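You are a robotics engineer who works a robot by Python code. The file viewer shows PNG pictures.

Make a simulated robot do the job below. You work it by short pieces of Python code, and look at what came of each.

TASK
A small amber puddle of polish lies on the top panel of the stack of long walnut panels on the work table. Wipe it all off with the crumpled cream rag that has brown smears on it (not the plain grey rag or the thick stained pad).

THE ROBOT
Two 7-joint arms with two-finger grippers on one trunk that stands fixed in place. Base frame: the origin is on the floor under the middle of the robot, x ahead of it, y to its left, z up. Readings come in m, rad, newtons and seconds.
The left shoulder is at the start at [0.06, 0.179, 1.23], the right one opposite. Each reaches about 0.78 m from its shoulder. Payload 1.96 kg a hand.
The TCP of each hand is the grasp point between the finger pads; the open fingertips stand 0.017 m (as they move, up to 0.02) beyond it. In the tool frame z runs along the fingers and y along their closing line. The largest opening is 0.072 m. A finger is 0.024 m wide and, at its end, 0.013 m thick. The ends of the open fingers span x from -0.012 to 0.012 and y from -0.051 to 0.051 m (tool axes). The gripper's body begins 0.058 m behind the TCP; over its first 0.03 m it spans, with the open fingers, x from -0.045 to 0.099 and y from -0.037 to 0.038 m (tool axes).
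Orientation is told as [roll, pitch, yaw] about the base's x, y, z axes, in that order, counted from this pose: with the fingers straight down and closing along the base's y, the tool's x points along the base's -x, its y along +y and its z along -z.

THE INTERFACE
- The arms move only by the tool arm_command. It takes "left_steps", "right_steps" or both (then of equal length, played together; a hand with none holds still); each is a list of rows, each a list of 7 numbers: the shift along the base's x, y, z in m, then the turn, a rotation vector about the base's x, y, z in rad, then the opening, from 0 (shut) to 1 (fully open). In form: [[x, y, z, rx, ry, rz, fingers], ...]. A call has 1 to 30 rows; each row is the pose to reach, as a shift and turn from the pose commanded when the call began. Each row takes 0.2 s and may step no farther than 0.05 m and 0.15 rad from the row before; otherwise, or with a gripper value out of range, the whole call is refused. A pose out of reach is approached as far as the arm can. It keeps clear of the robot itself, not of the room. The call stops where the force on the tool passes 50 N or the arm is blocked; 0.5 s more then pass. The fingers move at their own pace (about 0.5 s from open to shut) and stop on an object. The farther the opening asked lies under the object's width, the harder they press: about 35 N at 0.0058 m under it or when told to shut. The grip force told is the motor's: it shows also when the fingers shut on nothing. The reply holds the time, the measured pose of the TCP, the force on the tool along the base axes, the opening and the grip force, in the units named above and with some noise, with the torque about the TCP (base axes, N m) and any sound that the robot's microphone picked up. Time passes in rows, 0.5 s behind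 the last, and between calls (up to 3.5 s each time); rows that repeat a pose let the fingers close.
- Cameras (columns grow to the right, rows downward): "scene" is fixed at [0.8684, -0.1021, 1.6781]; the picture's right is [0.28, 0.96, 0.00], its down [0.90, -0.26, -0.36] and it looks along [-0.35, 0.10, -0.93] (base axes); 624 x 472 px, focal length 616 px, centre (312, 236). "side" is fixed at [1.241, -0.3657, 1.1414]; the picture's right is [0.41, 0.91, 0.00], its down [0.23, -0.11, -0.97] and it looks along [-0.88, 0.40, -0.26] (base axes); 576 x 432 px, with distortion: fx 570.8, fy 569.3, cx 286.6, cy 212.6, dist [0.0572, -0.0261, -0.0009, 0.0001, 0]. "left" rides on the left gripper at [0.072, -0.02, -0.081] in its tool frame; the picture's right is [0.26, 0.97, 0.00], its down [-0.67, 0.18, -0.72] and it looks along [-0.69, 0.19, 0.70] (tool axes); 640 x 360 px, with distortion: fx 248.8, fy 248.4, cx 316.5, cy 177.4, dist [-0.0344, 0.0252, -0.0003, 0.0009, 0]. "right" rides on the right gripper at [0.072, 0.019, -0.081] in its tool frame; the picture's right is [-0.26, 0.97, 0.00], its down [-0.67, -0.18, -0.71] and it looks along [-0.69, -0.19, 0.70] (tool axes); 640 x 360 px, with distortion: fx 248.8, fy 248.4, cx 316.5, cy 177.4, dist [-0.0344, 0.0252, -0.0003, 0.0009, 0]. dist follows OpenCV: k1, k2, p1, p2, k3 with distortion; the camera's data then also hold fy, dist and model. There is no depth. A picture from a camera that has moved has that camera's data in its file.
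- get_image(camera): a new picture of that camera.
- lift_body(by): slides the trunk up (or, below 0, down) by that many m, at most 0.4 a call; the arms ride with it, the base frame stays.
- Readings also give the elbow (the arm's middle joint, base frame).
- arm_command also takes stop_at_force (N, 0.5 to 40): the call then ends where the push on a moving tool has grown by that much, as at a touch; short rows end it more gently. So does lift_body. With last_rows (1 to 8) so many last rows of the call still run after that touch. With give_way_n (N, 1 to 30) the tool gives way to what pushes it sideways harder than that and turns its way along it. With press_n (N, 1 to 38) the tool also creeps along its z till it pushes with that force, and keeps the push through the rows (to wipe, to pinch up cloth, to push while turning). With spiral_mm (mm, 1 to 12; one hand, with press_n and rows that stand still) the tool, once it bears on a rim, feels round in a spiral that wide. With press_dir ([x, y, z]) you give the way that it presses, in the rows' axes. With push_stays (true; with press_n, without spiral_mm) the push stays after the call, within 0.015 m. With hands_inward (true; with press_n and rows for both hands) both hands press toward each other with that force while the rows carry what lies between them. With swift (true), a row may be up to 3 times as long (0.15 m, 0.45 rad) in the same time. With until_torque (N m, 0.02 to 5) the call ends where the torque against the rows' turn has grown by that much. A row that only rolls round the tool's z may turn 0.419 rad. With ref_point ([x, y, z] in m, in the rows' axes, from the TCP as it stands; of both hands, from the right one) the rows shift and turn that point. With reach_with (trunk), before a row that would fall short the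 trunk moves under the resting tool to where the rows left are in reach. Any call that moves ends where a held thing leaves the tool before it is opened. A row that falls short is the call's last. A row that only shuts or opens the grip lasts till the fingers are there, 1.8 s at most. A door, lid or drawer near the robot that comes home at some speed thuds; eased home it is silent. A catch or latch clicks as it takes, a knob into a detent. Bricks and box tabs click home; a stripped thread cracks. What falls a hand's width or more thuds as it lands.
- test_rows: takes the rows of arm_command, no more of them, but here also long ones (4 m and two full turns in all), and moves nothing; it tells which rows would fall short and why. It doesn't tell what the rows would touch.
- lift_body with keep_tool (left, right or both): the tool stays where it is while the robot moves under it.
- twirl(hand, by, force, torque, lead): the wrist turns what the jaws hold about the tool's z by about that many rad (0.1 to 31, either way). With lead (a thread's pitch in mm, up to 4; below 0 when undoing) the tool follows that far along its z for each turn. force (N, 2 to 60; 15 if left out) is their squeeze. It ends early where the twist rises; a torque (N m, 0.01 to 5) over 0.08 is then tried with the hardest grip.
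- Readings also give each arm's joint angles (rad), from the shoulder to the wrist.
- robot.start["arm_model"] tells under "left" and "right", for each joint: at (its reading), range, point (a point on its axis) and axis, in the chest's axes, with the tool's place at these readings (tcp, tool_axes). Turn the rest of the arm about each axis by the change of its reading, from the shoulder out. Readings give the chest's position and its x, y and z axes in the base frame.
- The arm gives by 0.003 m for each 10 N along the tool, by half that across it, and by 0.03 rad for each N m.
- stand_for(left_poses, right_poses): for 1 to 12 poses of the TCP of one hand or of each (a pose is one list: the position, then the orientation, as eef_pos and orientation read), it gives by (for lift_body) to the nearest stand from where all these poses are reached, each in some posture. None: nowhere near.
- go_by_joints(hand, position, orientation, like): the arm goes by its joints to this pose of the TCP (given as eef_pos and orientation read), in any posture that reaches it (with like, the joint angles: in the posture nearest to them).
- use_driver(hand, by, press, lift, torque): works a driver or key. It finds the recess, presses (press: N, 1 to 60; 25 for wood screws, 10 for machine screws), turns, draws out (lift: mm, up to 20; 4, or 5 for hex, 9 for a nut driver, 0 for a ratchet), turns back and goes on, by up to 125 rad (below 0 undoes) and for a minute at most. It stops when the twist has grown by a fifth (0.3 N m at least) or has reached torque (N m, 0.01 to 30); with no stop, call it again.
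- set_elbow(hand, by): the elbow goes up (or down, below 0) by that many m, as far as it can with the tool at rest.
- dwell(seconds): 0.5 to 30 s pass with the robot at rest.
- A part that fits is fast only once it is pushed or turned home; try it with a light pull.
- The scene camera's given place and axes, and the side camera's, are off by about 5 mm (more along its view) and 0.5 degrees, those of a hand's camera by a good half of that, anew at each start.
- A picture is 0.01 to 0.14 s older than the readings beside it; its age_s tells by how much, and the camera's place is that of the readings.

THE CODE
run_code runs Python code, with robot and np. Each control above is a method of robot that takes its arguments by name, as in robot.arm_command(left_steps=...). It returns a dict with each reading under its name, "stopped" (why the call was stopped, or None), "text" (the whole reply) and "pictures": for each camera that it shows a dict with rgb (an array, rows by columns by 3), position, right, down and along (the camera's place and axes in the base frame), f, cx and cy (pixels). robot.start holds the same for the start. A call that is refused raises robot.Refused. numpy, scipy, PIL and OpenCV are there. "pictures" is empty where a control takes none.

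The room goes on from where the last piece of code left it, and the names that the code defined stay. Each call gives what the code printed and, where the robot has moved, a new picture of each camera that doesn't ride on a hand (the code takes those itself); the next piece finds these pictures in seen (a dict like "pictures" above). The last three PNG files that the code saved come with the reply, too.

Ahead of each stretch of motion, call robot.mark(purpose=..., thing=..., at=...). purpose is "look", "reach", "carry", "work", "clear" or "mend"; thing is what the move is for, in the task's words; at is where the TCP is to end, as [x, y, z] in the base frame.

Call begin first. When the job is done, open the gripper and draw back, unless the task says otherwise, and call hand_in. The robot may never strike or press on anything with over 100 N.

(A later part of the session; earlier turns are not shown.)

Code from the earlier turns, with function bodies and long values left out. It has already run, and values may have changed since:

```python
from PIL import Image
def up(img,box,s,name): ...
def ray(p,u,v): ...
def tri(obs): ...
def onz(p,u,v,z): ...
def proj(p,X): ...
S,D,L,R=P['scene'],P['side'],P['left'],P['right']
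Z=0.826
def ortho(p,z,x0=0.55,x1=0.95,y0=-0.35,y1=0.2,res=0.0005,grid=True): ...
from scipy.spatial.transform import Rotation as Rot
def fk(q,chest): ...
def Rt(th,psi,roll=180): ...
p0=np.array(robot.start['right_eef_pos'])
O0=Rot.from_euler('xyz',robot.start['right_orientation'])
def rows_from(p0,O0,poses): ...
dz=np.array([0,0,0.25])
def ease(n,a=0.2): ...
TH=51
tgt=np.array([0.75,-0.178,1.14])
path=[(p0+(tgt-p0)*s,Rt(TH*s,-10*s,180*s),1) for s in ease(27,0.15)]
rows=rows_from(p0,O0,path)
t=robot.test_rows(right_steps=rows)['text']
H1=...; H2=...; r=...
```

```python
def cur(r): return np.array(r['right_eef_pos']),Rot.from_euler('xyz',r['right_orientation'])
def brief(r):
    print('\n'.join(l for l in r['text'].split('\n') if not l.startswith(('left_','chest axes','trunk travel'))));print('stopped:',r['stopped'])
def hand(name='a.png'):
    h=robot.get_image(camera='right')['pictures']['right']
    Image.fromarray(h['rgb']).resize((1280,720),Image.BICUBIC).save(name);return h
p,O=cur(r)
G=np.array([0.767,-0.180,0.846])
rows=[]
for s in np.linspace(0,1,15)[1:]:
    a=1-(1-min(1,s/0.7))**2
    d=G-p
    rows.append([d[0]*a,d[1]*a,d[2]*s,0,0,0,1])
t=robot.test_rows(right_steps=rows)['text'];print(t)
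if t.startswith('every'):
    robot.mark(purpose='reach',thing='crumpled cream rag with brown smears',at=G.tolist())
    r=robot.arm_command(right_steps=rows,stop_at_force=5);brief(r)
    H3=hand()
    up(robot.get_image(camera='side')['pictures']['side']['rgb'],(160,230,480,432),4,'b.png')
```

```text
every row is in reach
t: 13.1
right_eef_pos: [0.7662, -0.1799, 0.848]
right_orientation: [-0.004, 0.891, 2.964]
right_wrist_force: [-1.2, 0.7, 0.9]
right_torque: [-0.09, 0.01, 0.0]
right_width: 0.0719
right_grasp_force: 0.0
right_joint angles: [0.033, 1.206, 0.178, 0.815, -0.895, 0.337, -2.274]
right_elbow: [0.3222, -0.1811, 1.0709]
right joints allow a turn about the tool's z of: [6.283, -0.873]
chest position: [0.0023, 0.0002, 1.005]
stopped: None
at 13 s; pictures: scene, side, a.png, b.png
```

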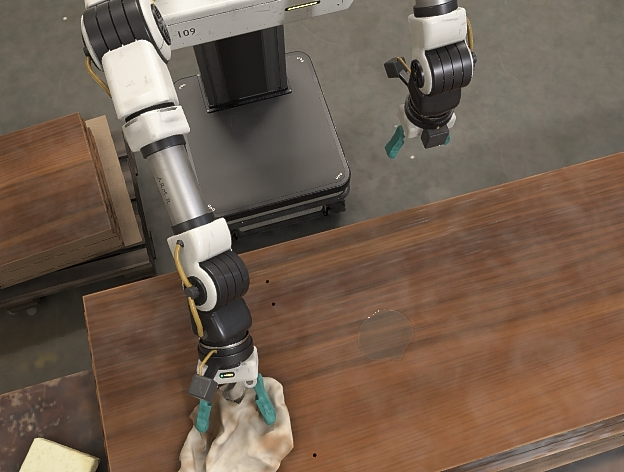

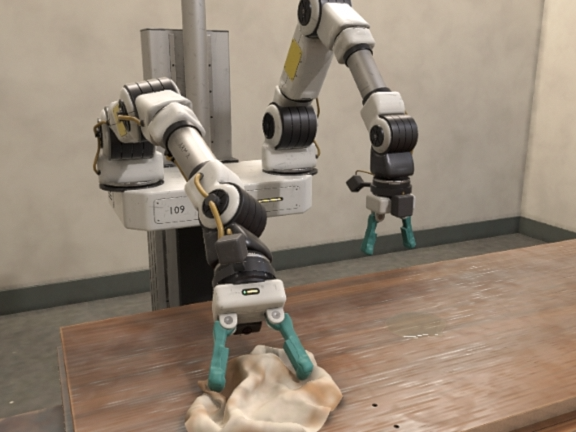

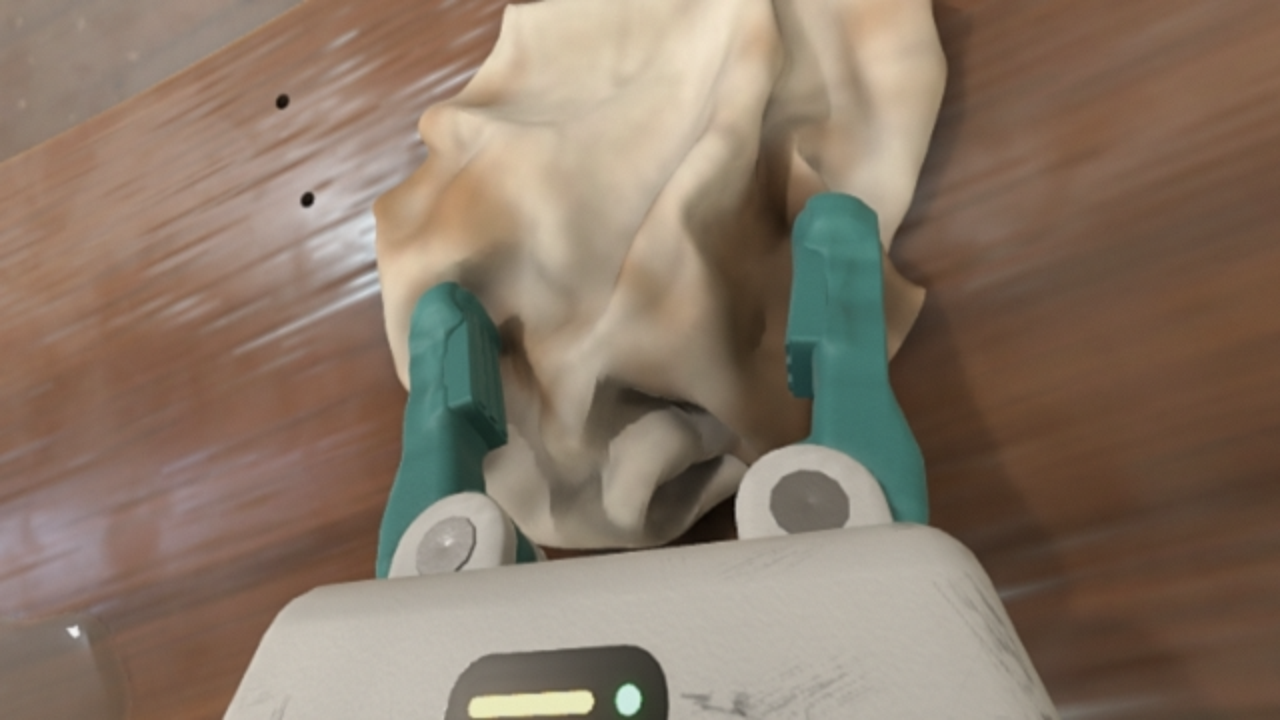

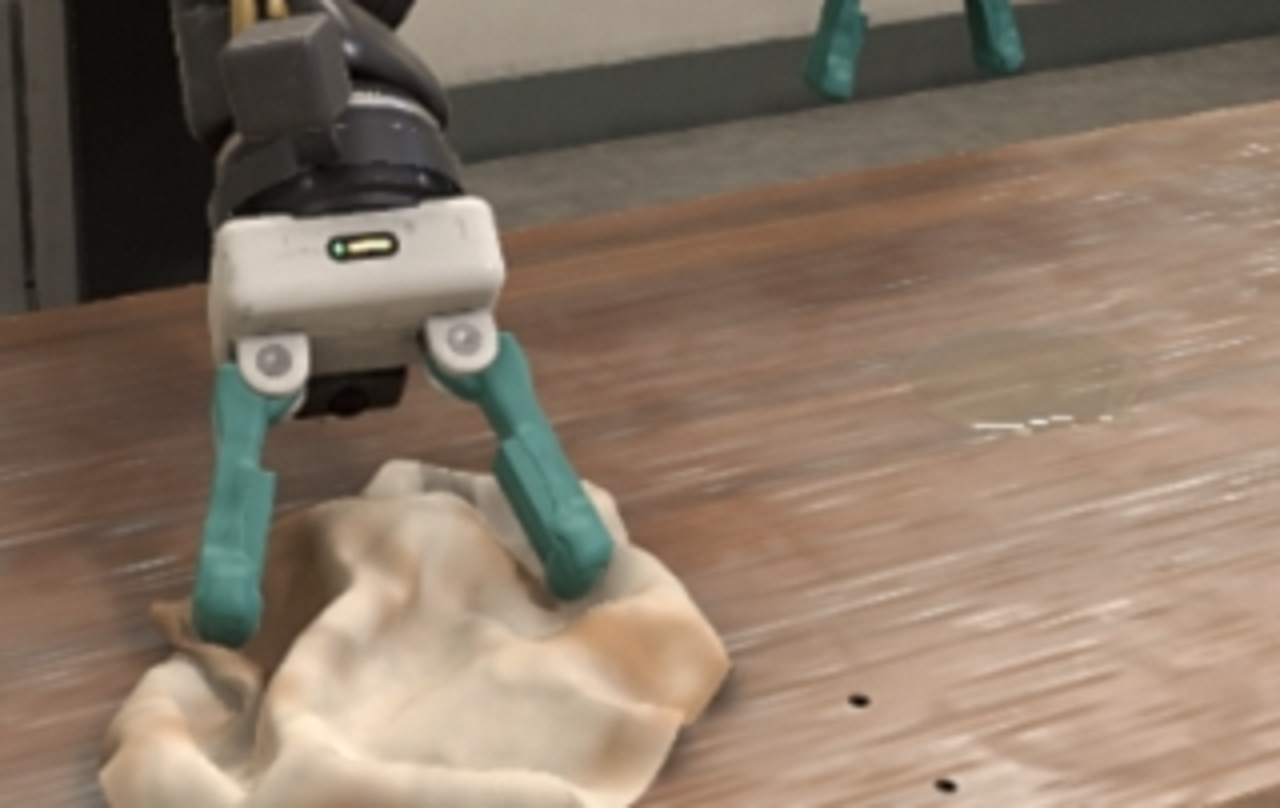

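```python
robot.mark(purpose='reach',thing='crumpled cream rag with brown smears',at=[0.766,-0.180,0.844])
r=robot.arm_command(right_steps=[[0,0,-0.0015*i,0,0,0,1] for i in (1,2,3)],stop_at_force=3);brief(r)
r=robot.arm_command(right_steps=[[0,0,0,0,0,0,0]]*2);brief(r)
H4=hand()
up(robot.get_image(camera='side')['pictures']['side']['rgb'],(160,230,480,432),4,'b.png')
```

```text
t: 14.3
right_eef_pos: [0.7664, -0.1801, 0.8479]
right_orientation: [-0.001, 0.888, 2.965]
right_wrist_force: [-0.5, 0.8, 1.0]
right_torque: [-0.04, 0.0, 0.01]
right_width: 0.0719
right_grasp_force: 0.0
right_joint angles: [0.033, 1.208, 0.18, 0.812, -0.895, 0.342, -2.279]
right_elbow: [0.323, -0.1837, 1.0739]
right joints allow a turn about the tool's z of: [6.283, -0.873]
chest position: [0.0023, 0.0003, 1.0049]
stopped in row 3 (right hand): the force on the tool changed by as much as was asked; the commanded pose now lies on the row's line, as far along as the tool got
stopped: stopped in row 3 (right hand): the force on the tool changed by as much as was asked; the commanded pose now lies on the row's line, as far along as the tool got
t: 16.6
right_eef_pos: [0.7663, -0.1802, 0.8482]
right_orientation: [0.003, 0.889, 2.97]
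right_wrist_force: [-0.4, -0.9, 2.9]
right_mean force: [-0.1, 0.1, 3.39]
right_torque: [-0.02, -0.01, -0.01]
right_width: 0.0021
right_grasp_force: 35.5
right_joint angles: [0.033, 1.208, 0.178, 0.81, -0.895, 0.342, -2.278]
right_elbow: [0.3245, -0.1824, 1.0667]
right joints allow a turn about the tool's z of: [6.283, -0.873]
chest position: [0.0022, 0.0003, 1.005]
stopped: None
at 17 s; pictures: scene, side, a.png, b.png
```

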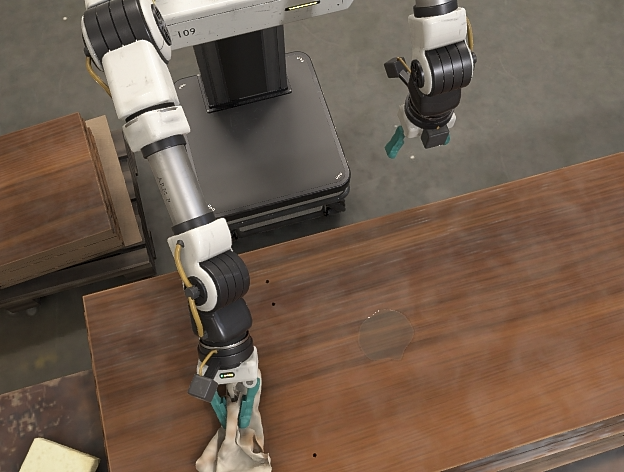

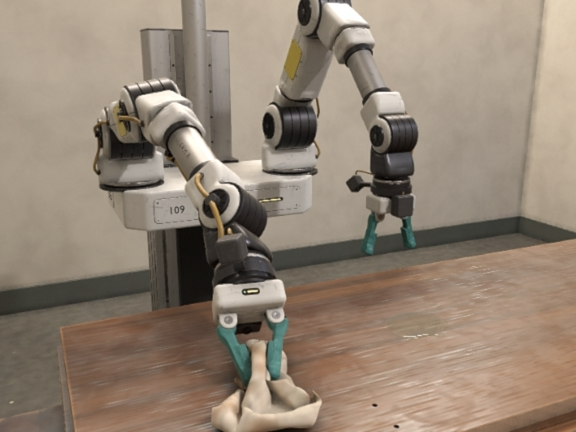

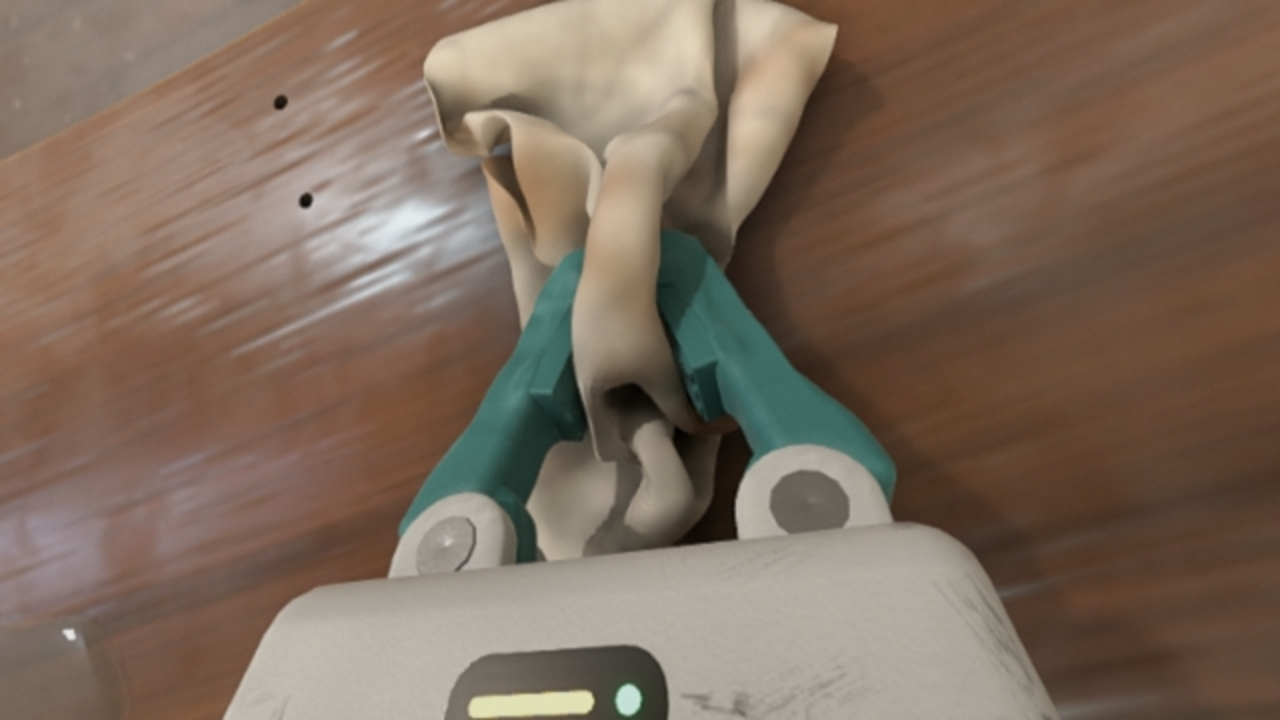

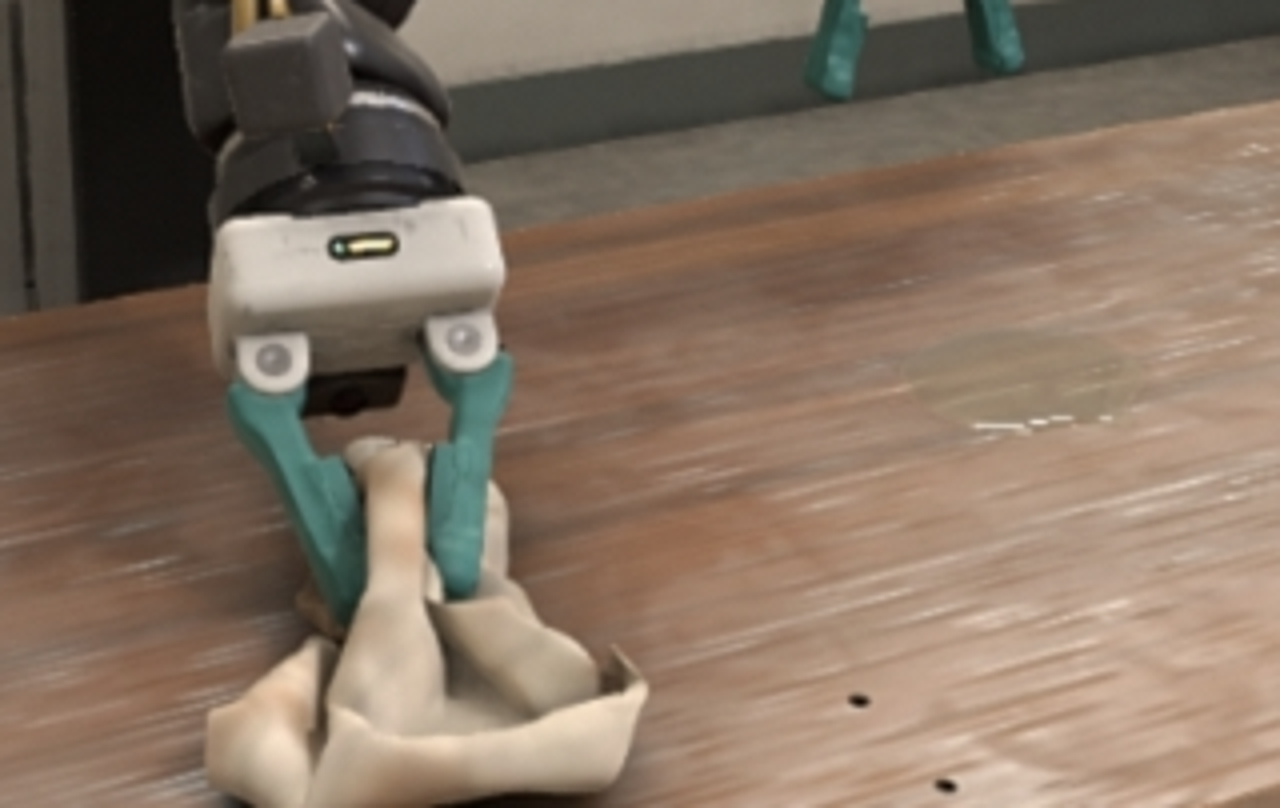

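```python
SH=np.array([0.06,-0.178])
def pol(rad,ang,z): return np.array([SH[0]+rad*np.cos(np.radians(ang)),SH[1]+rad*np.sin(np.radians(ang)),z])
p,O=cur(r)
A=pol(0.69,11,0.851)
path=[]
for s in ease(12,0.3):
    q=p+(A-p)*s; q[2]+=0.035*np.sin(np.pi*min(s,1))**0.5 if s<0.9999 else 0
    path.append((q,Rt(TH,-10+20*s),0))
rows=rows_from(p,O,path)
ext=rows+rows_from(p,O,[(pol(0.69,27,0.847),Rt(TH,18),0),(pol(0.715,27,0.847),Rt(TH,18),0),(pol(0.715,19,0.847),Rt(TH,14),0),(pol(0.715,11,0.847),Rt(TH,10),0)])
t=robot.test_rows(right_steps=ext)['text'];print(t,A)
if t.startswith('every'):
    robot.mark(purpose='carry',thing='cream rag to the puddle of polish',at=A.tolist())
    r=robot.arm_command(right_steps=rows);brief(r)
    H5=hand()
    up(robot.get_image(camera='side')['pictures']['side']['rgb'],(240,200,560,402),4,'b.png')
```

```text
every row is in reach [ 0.73732276 -0.04634179  0.851     ]
t: 24.5
right_eef_pos: [0.7392, -0.0474, 0.8495]
right_orientation: [-0.004, 0.888, -2.976]
right_wrist_force: [-0.9, 0.1, 0.6]
right_torque: [0.01, 0.02, -0.03]
right_width: 0.0021
right_grasp_force: 34.8
right_joint angles: [-0.044, 1.112, 0.298, 1.009, -0.932, 0.215, -2.423]
right_elbow: [0.3123, -0.1573, 1.0956]
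right joints allow a turn about the tool's z of: [6.283, -0.698]
chest position: [0.0025, 0.0004, 1.005]
stopped: None
at 25 s; pictures: scene, side, a.png, b.png
```

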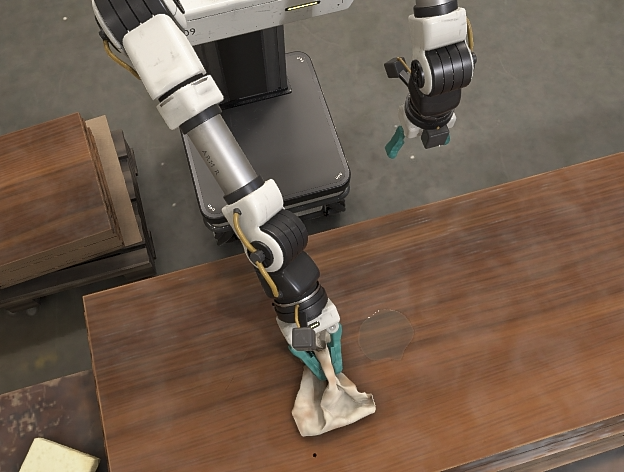

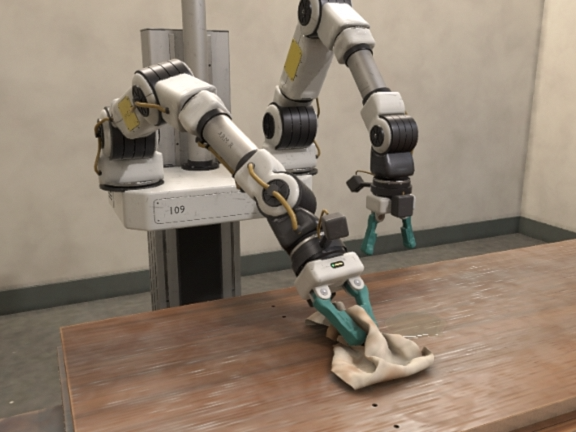

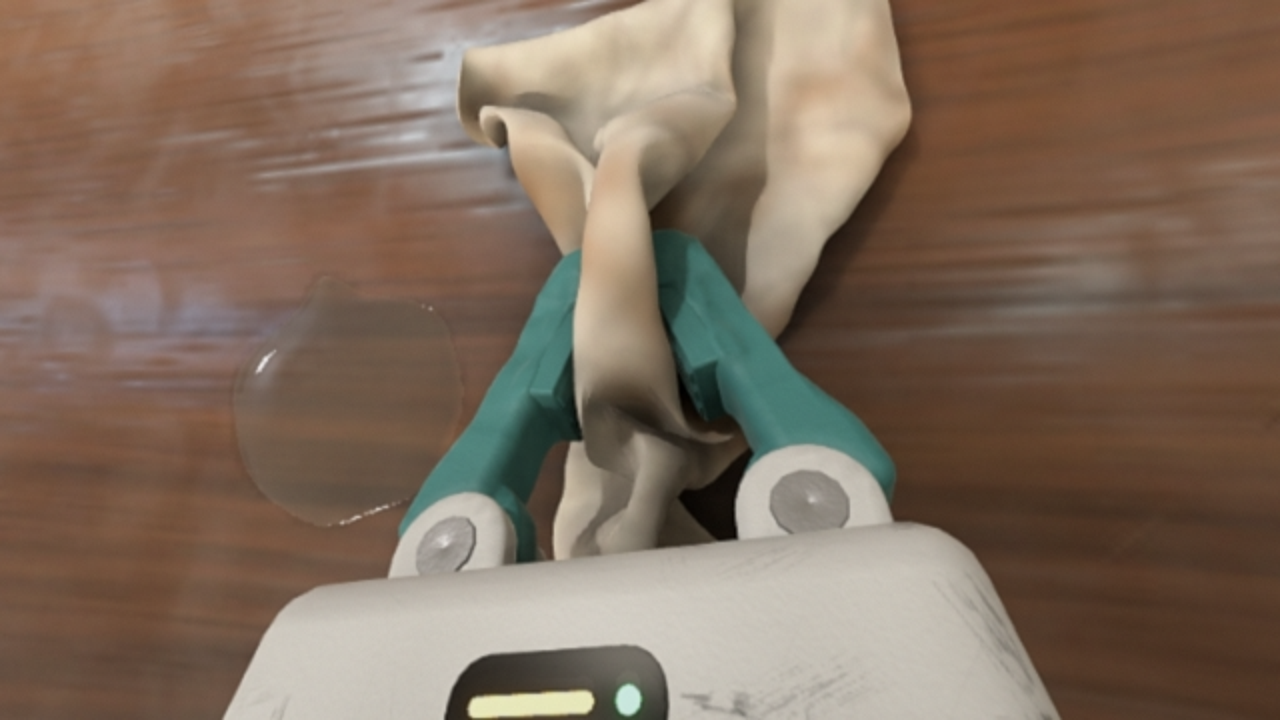

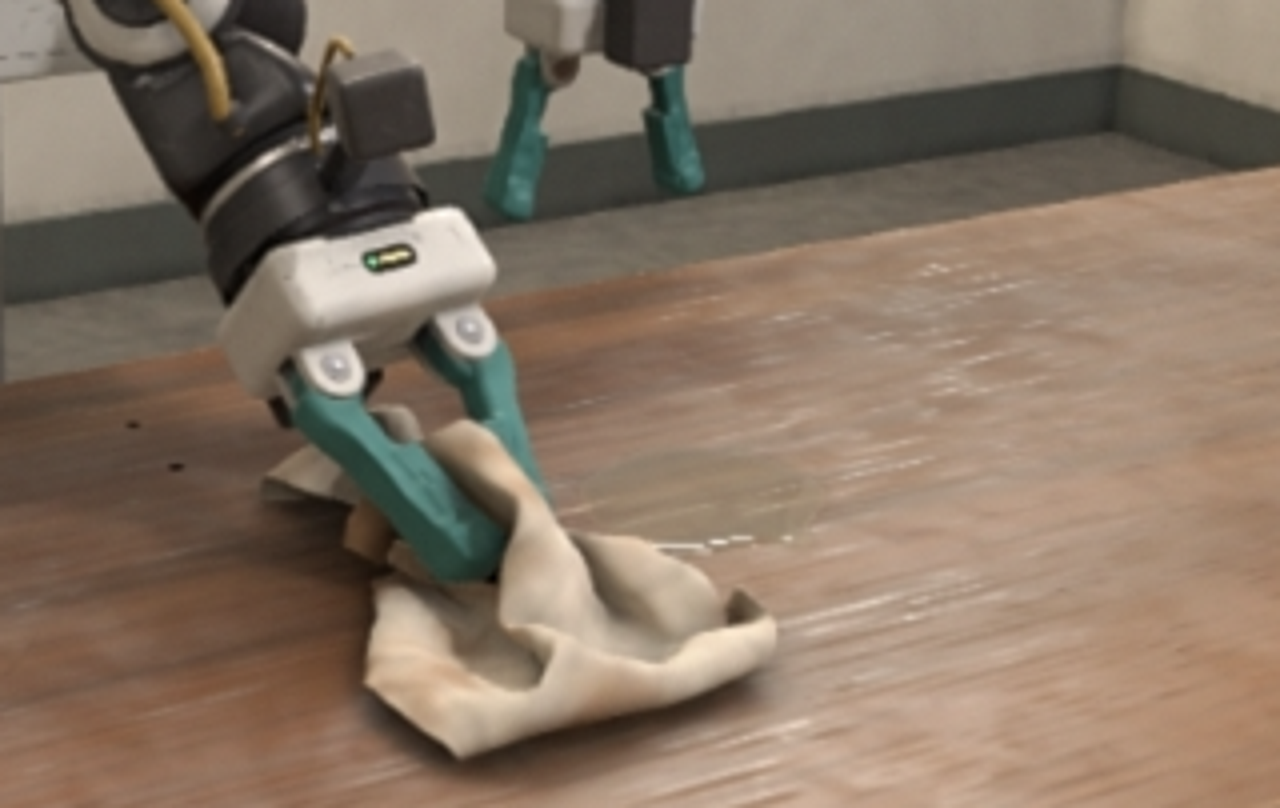

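```python
print([onz(H5,u/2,v/2,Z).round(3) for u,v in ((325,275),(235,400),(330,524),(465,390))])
p,O=cur(r)
path=[(pol(0.69,11+15.5*s,p[2]),Rt(TH,10+10*s),0) for s in ease(28,0.15)]
rows=rows_from(p,O,path)
robot.mark(purpose='work',thing='wipe the puddle of polish with the cream rag',at=path[-1][0].tolist())
r=robot.arm_command(right_steps=rows,press_n=4,press_dir=[0,0,-1]);brief(r)
def look():
    h=hand('a.png')
    s=robot.get_image(camera='scene')['pictures']['scene'];d=robot.get_image(camera='side')['pictures']['side'];l=robot.get_image(camera='left')['pictures']['left']
    Image.fromarray(np.hstack([ortho(x,Z,0.6,0.86,-0.1,0.2,0.0004) for x in (S,s)])).save('b.png')
    a=Image.fromarray(d['rgb']).crop((276,230,576,400)).resize((1200,680),Image.BICUBIC)
    b=Image.fromarray(l['rgb']).crop((0,160,400,360)).rotate(180).resize((1200,600),Image.BICUBIC)
    Image.fromarray(np.vstack([a,b])).save('c.png')
    return h,s,d
H6,S6,D6=look()
```

```text
[array([0.76 , 0.058, 0.826]), array([0.72 , 0.09 , 0.826]), array([0.683, 0.052, 0.826]), array([0.723, 0.007, 0.826])]
t: 31.1
right_eef_pos: [0.6773, 0.1305, 0.8471]
right_orientation: [0.002, 0.892, -2.789]
right_wrist_force: [0.0, -0.6, 3.1]
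right_torque: [-0.02, 0.0, 0.01]
right_width: 0.0013
right_grasp_force: 35.2
right_joint angles: [-0.417, 1.103, 0.152, 1.009, -0.986, 0.23, -2.189]
right_elbow: [0.2901, -0.0698, 1.0984]
right joints allow a turn about the tool's z of: [6.283, -0.873]
chest position: [0.002, 0.0007, 1.0049]
stopped: None
at 32 s; pictures: scene, side, a.png, b.png, c.png
```

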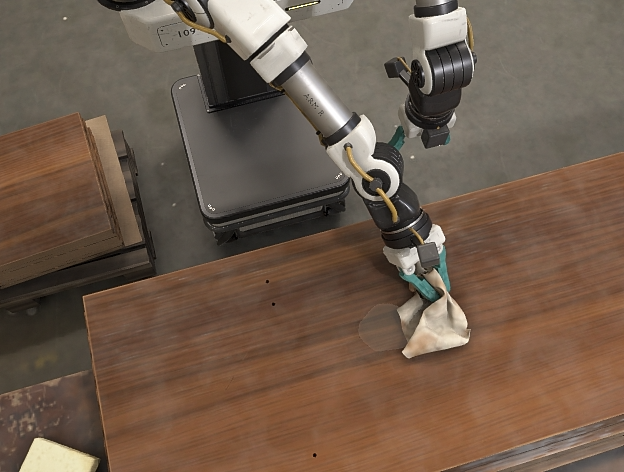

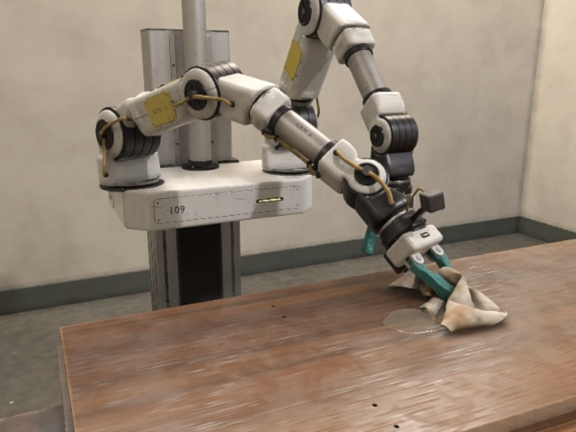

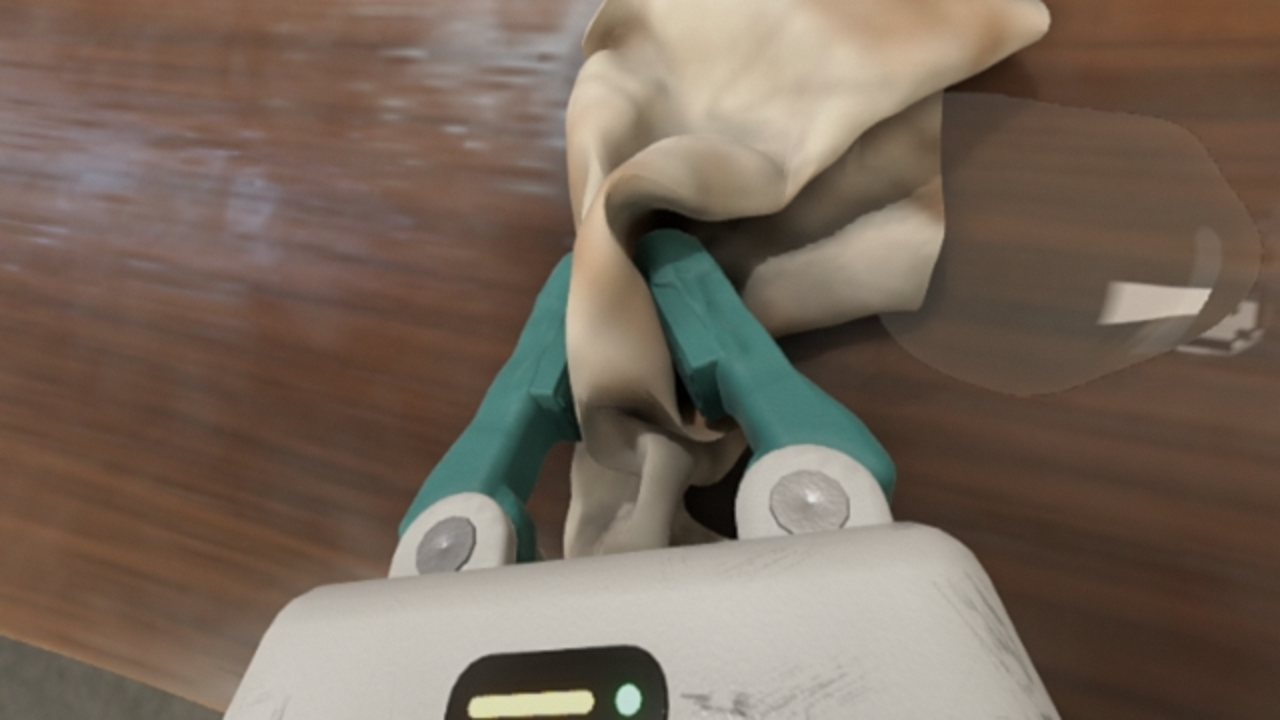

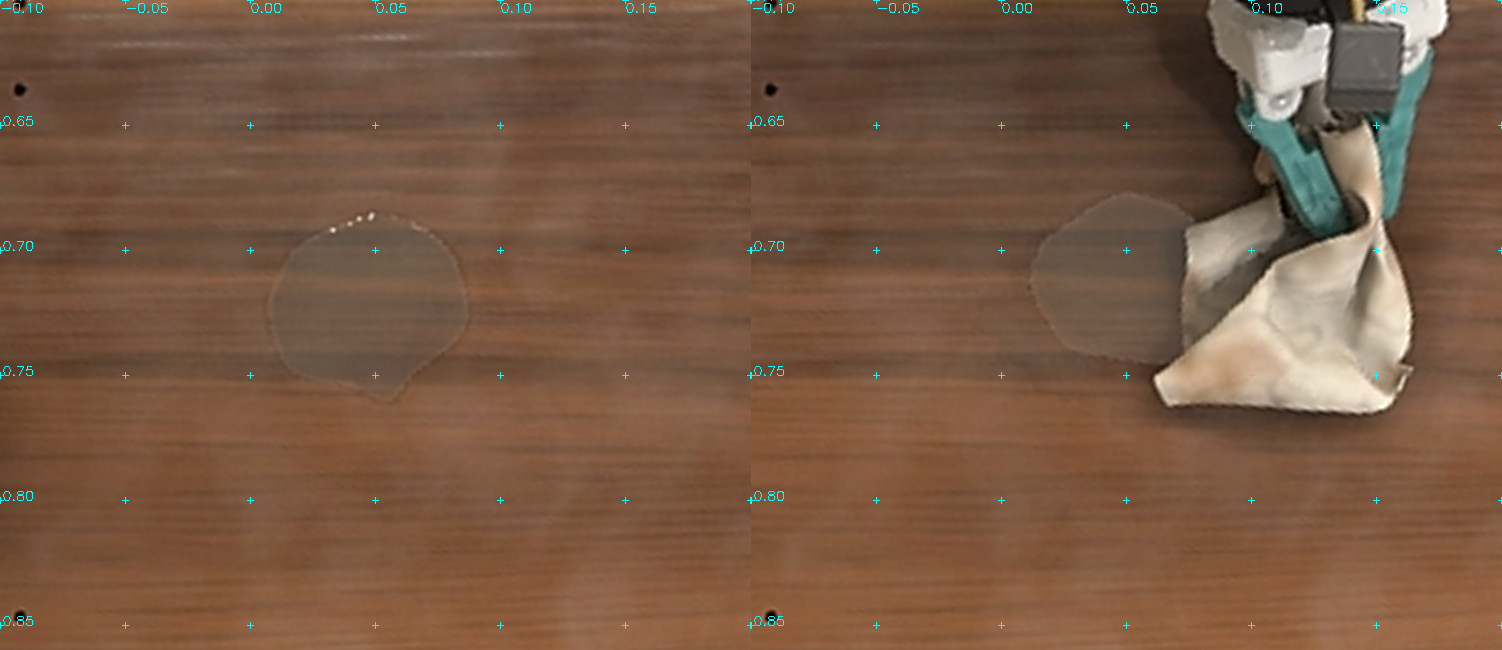

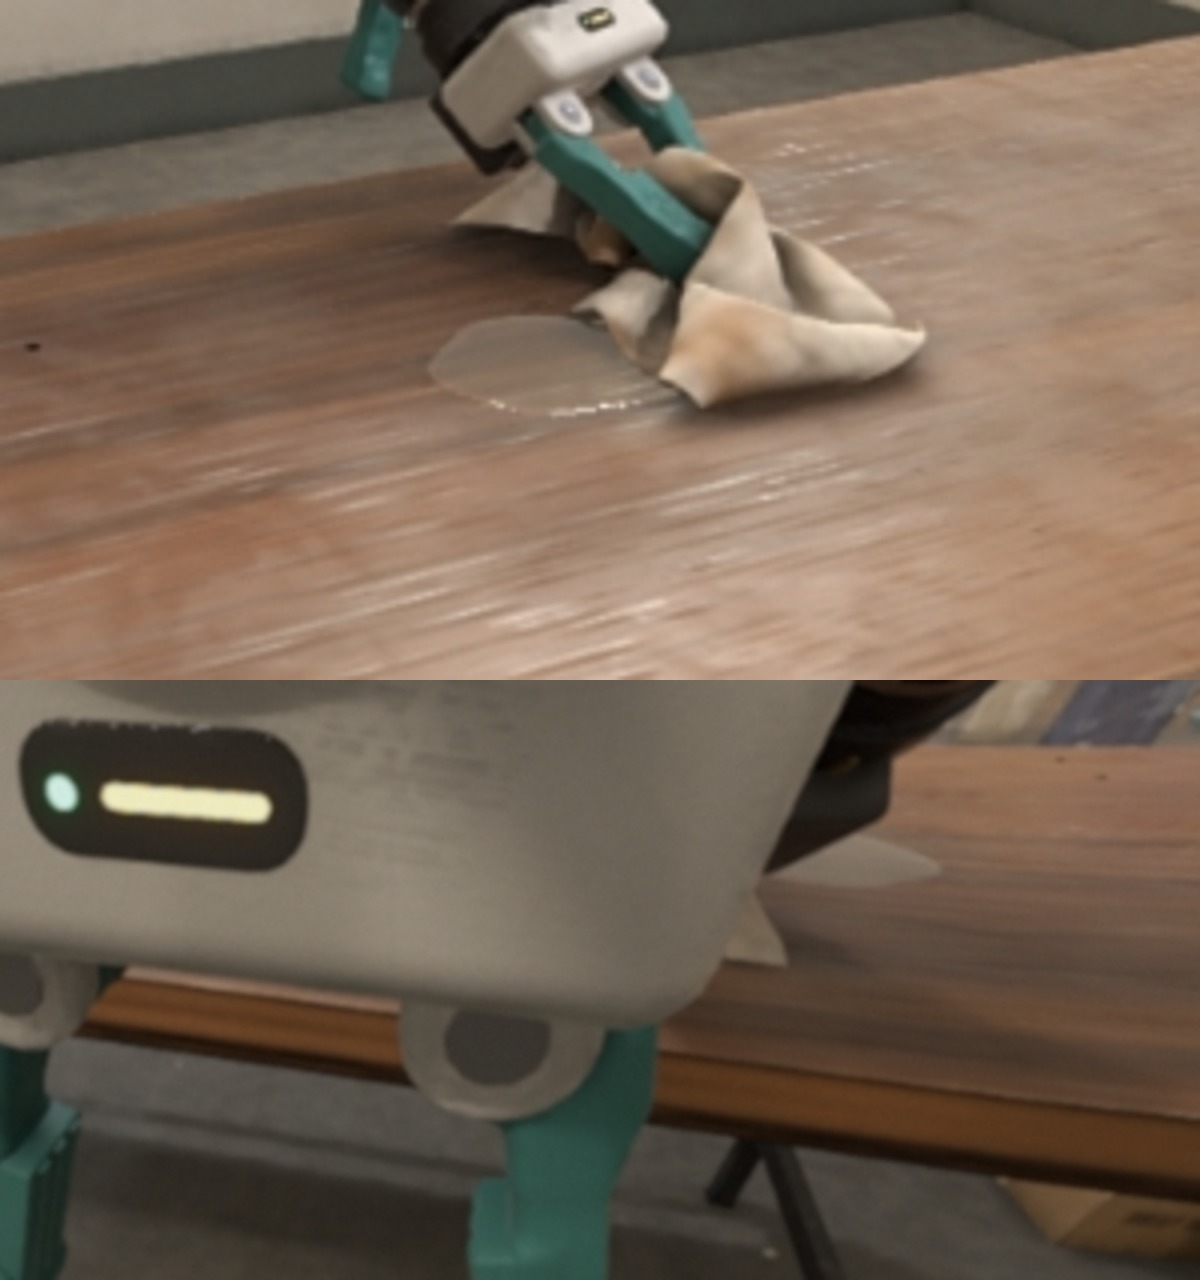

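```python
def topol(p): d=p[:2]-SH; return np.linalg.norm(d),np.degrees(np.arctan2(d[1],d[0]))
def head(a): return 10+(a-11)*10/15.5
p,O=cur(r);r0,a0=topol(p)
path=[]
for s in ease(30,0.12):
    a=a0+(11.5-a0)*s; k=min(1,s/0.25);k=k*k*(3-2*k)
    path.append((pol(r0+(0.675-r0)*k,a,p[2]),Rt(TH,head(a)),0))
rows=rows_from(p,O,path)
robot.mark(purpose='work',thing='wipe the puddle of polish with the cream rag',at=path[-1][0].tolist())
r=robot.arm_command(right_steps=rows,press_n=4,press_dir=[0,0,-1]);brief(r)
H7,S7,D7=look()
```

```text
t: 38.4
right_eef_pos: [0.7212, -0.0432, 0.8482]
right_orientation: [-0.005, 0.893, -2.963]
right_wrist_force: [-0.1, 1.5, 3.6]
right_torque: [-0.01, -0.02, 0.01]
right_width: 0.0013
right_grasp_force: 34.9
right_joint angles: [-0.098, 1.033, 0.187, 1.148, -1.005, 0.126, -2.255]
right_elbow: [0.307, -0.1478, 1.1151]
right joints allow a turn about the tool's z of: [6.283, -0.873]
chest position: [0.0019, 0.0006, 1.0049]
stopped: None
at 39 s; pictures: scene, side, a.png, b.png, c.png
```

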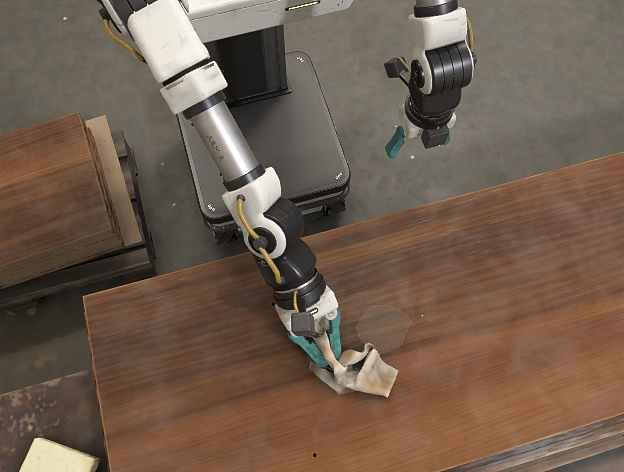

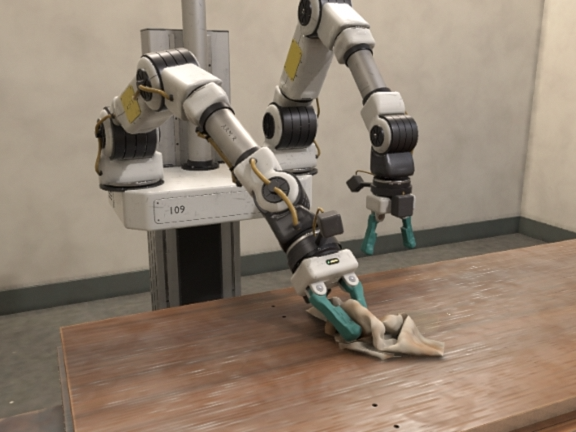

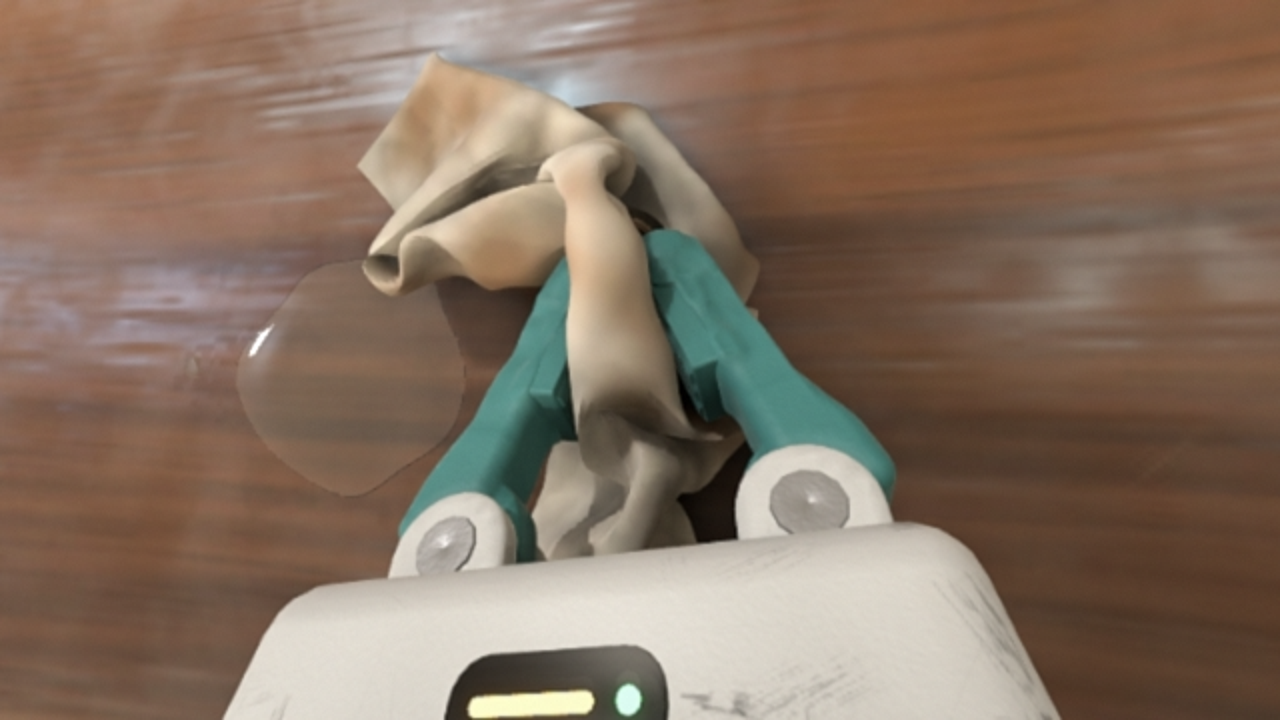

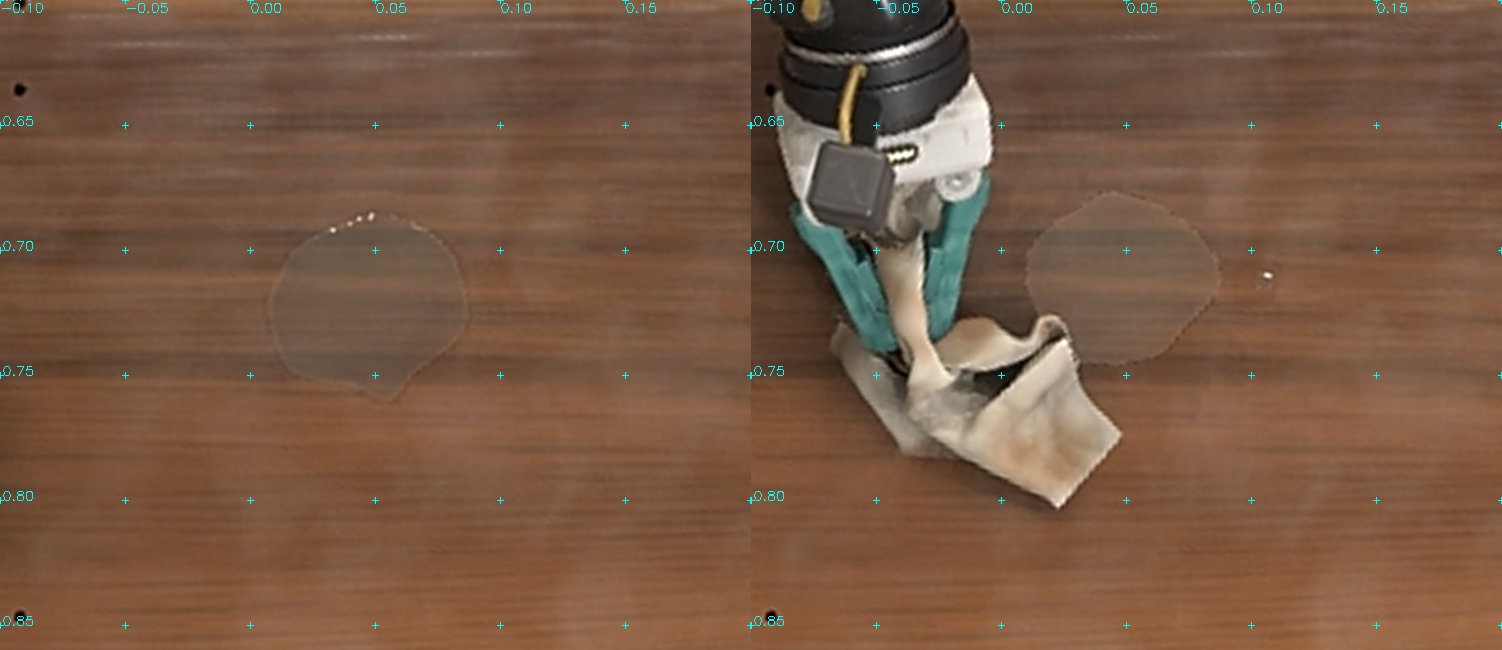

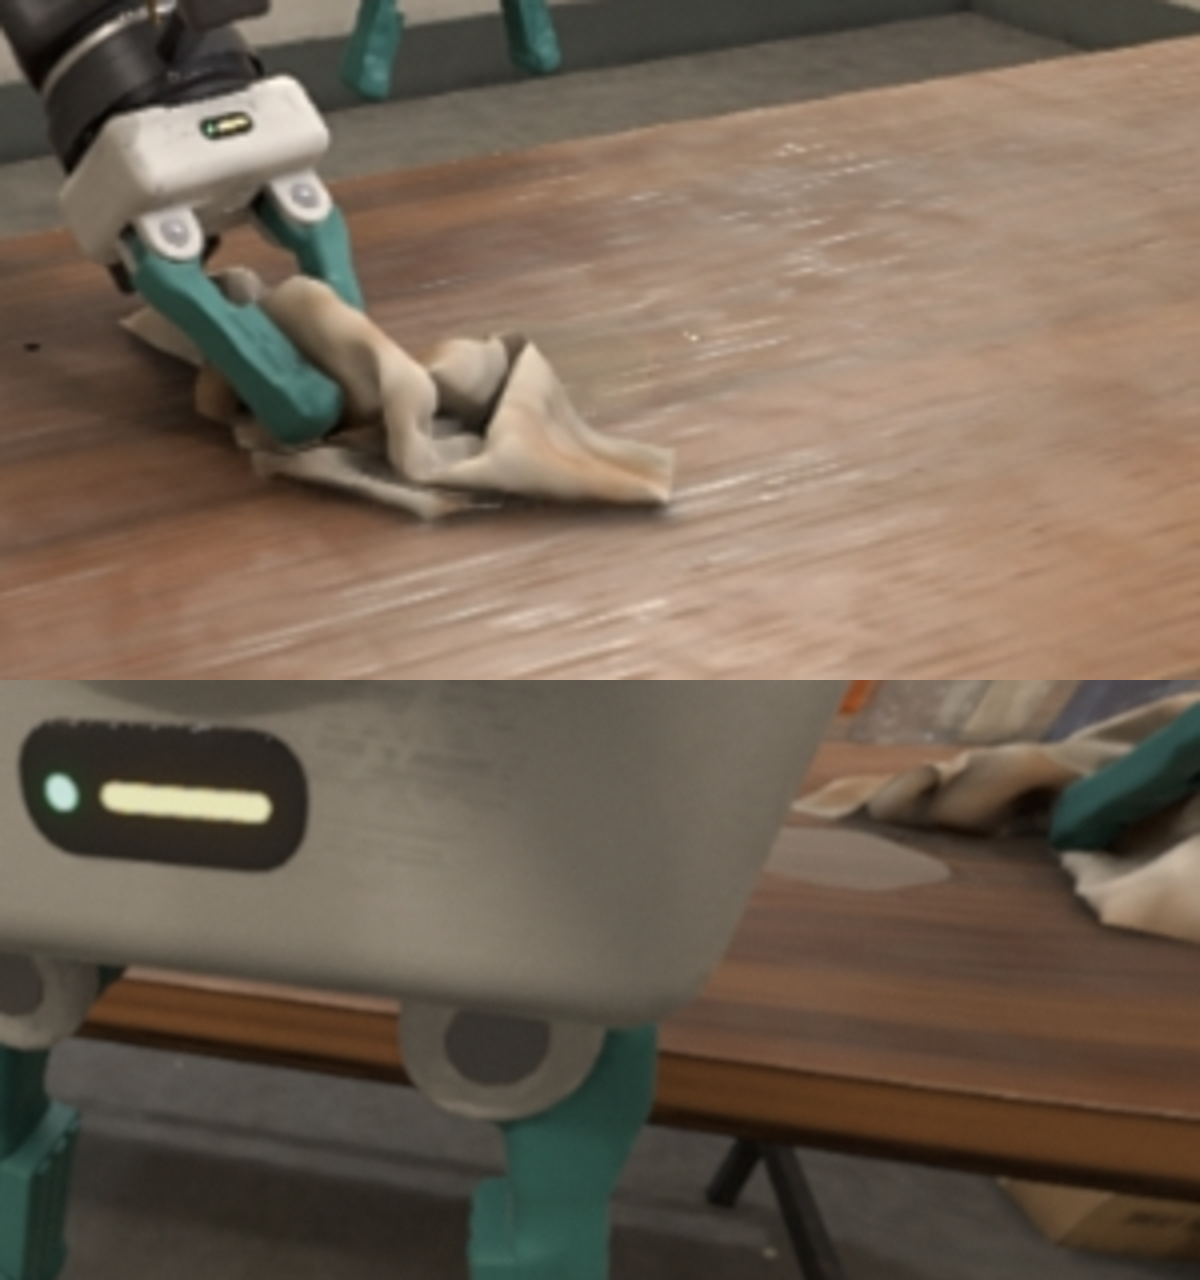

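```python
def avg(cam,n=6):
    ps=[robot.get_image(camera=cam)['pictures'][cam] for _ in range(n)]
    q=dict(ps[0]);q['rgb']=np.mean([x['rgb'] for x in ps],0).round().astype(np.uint8);return q
S7=avg('scene')
def patch(p,x0,x1,y0,y1): return ortho(p,Z,x0,x1,y0,y1,0.001,False).reshape(-1,3).mean(0).round(1)
for nm,s in (('0',S),('1',S6),('2',S7)):
    print(nm,patch(s,0.70,0.72,0.03,0.06),patch(s,0.70,0.72,0.12,0.15),patch(s,0.70,0.72,0.22,0.26),patch(s,0.655,0.67,0.03,0.05))
Image.fromarray(np.hstack([ortho(x,Z,0.64,0.8,-0.02,0.14,0.0003,False) for x in (H5,H6,H7)])).save('a.png')
Lp=avg('left');Image.fromarray(Lp['rgb']).crop((0,180,240,360)).rotate(180).resize((1200,900),Image.BICUBIC).save('b.png')
```

```text
0 [115.6  91.7  73.3] [121.3  84.3  60.2] [116.6  83.7  63.5] [121.7  90.7  71.9]
1 [108.2  87.   70.8] [178.7 163.7 144.3] [124.2  89.   67.5] [97.2 71.3 55.1]
2 [123.7  97.6  77.9] [126.9  87.9  62.7] [124.7  89.2  67.6] [121.8  91.6  73.4]
at 45 s; pictures: a.png, b.png
```

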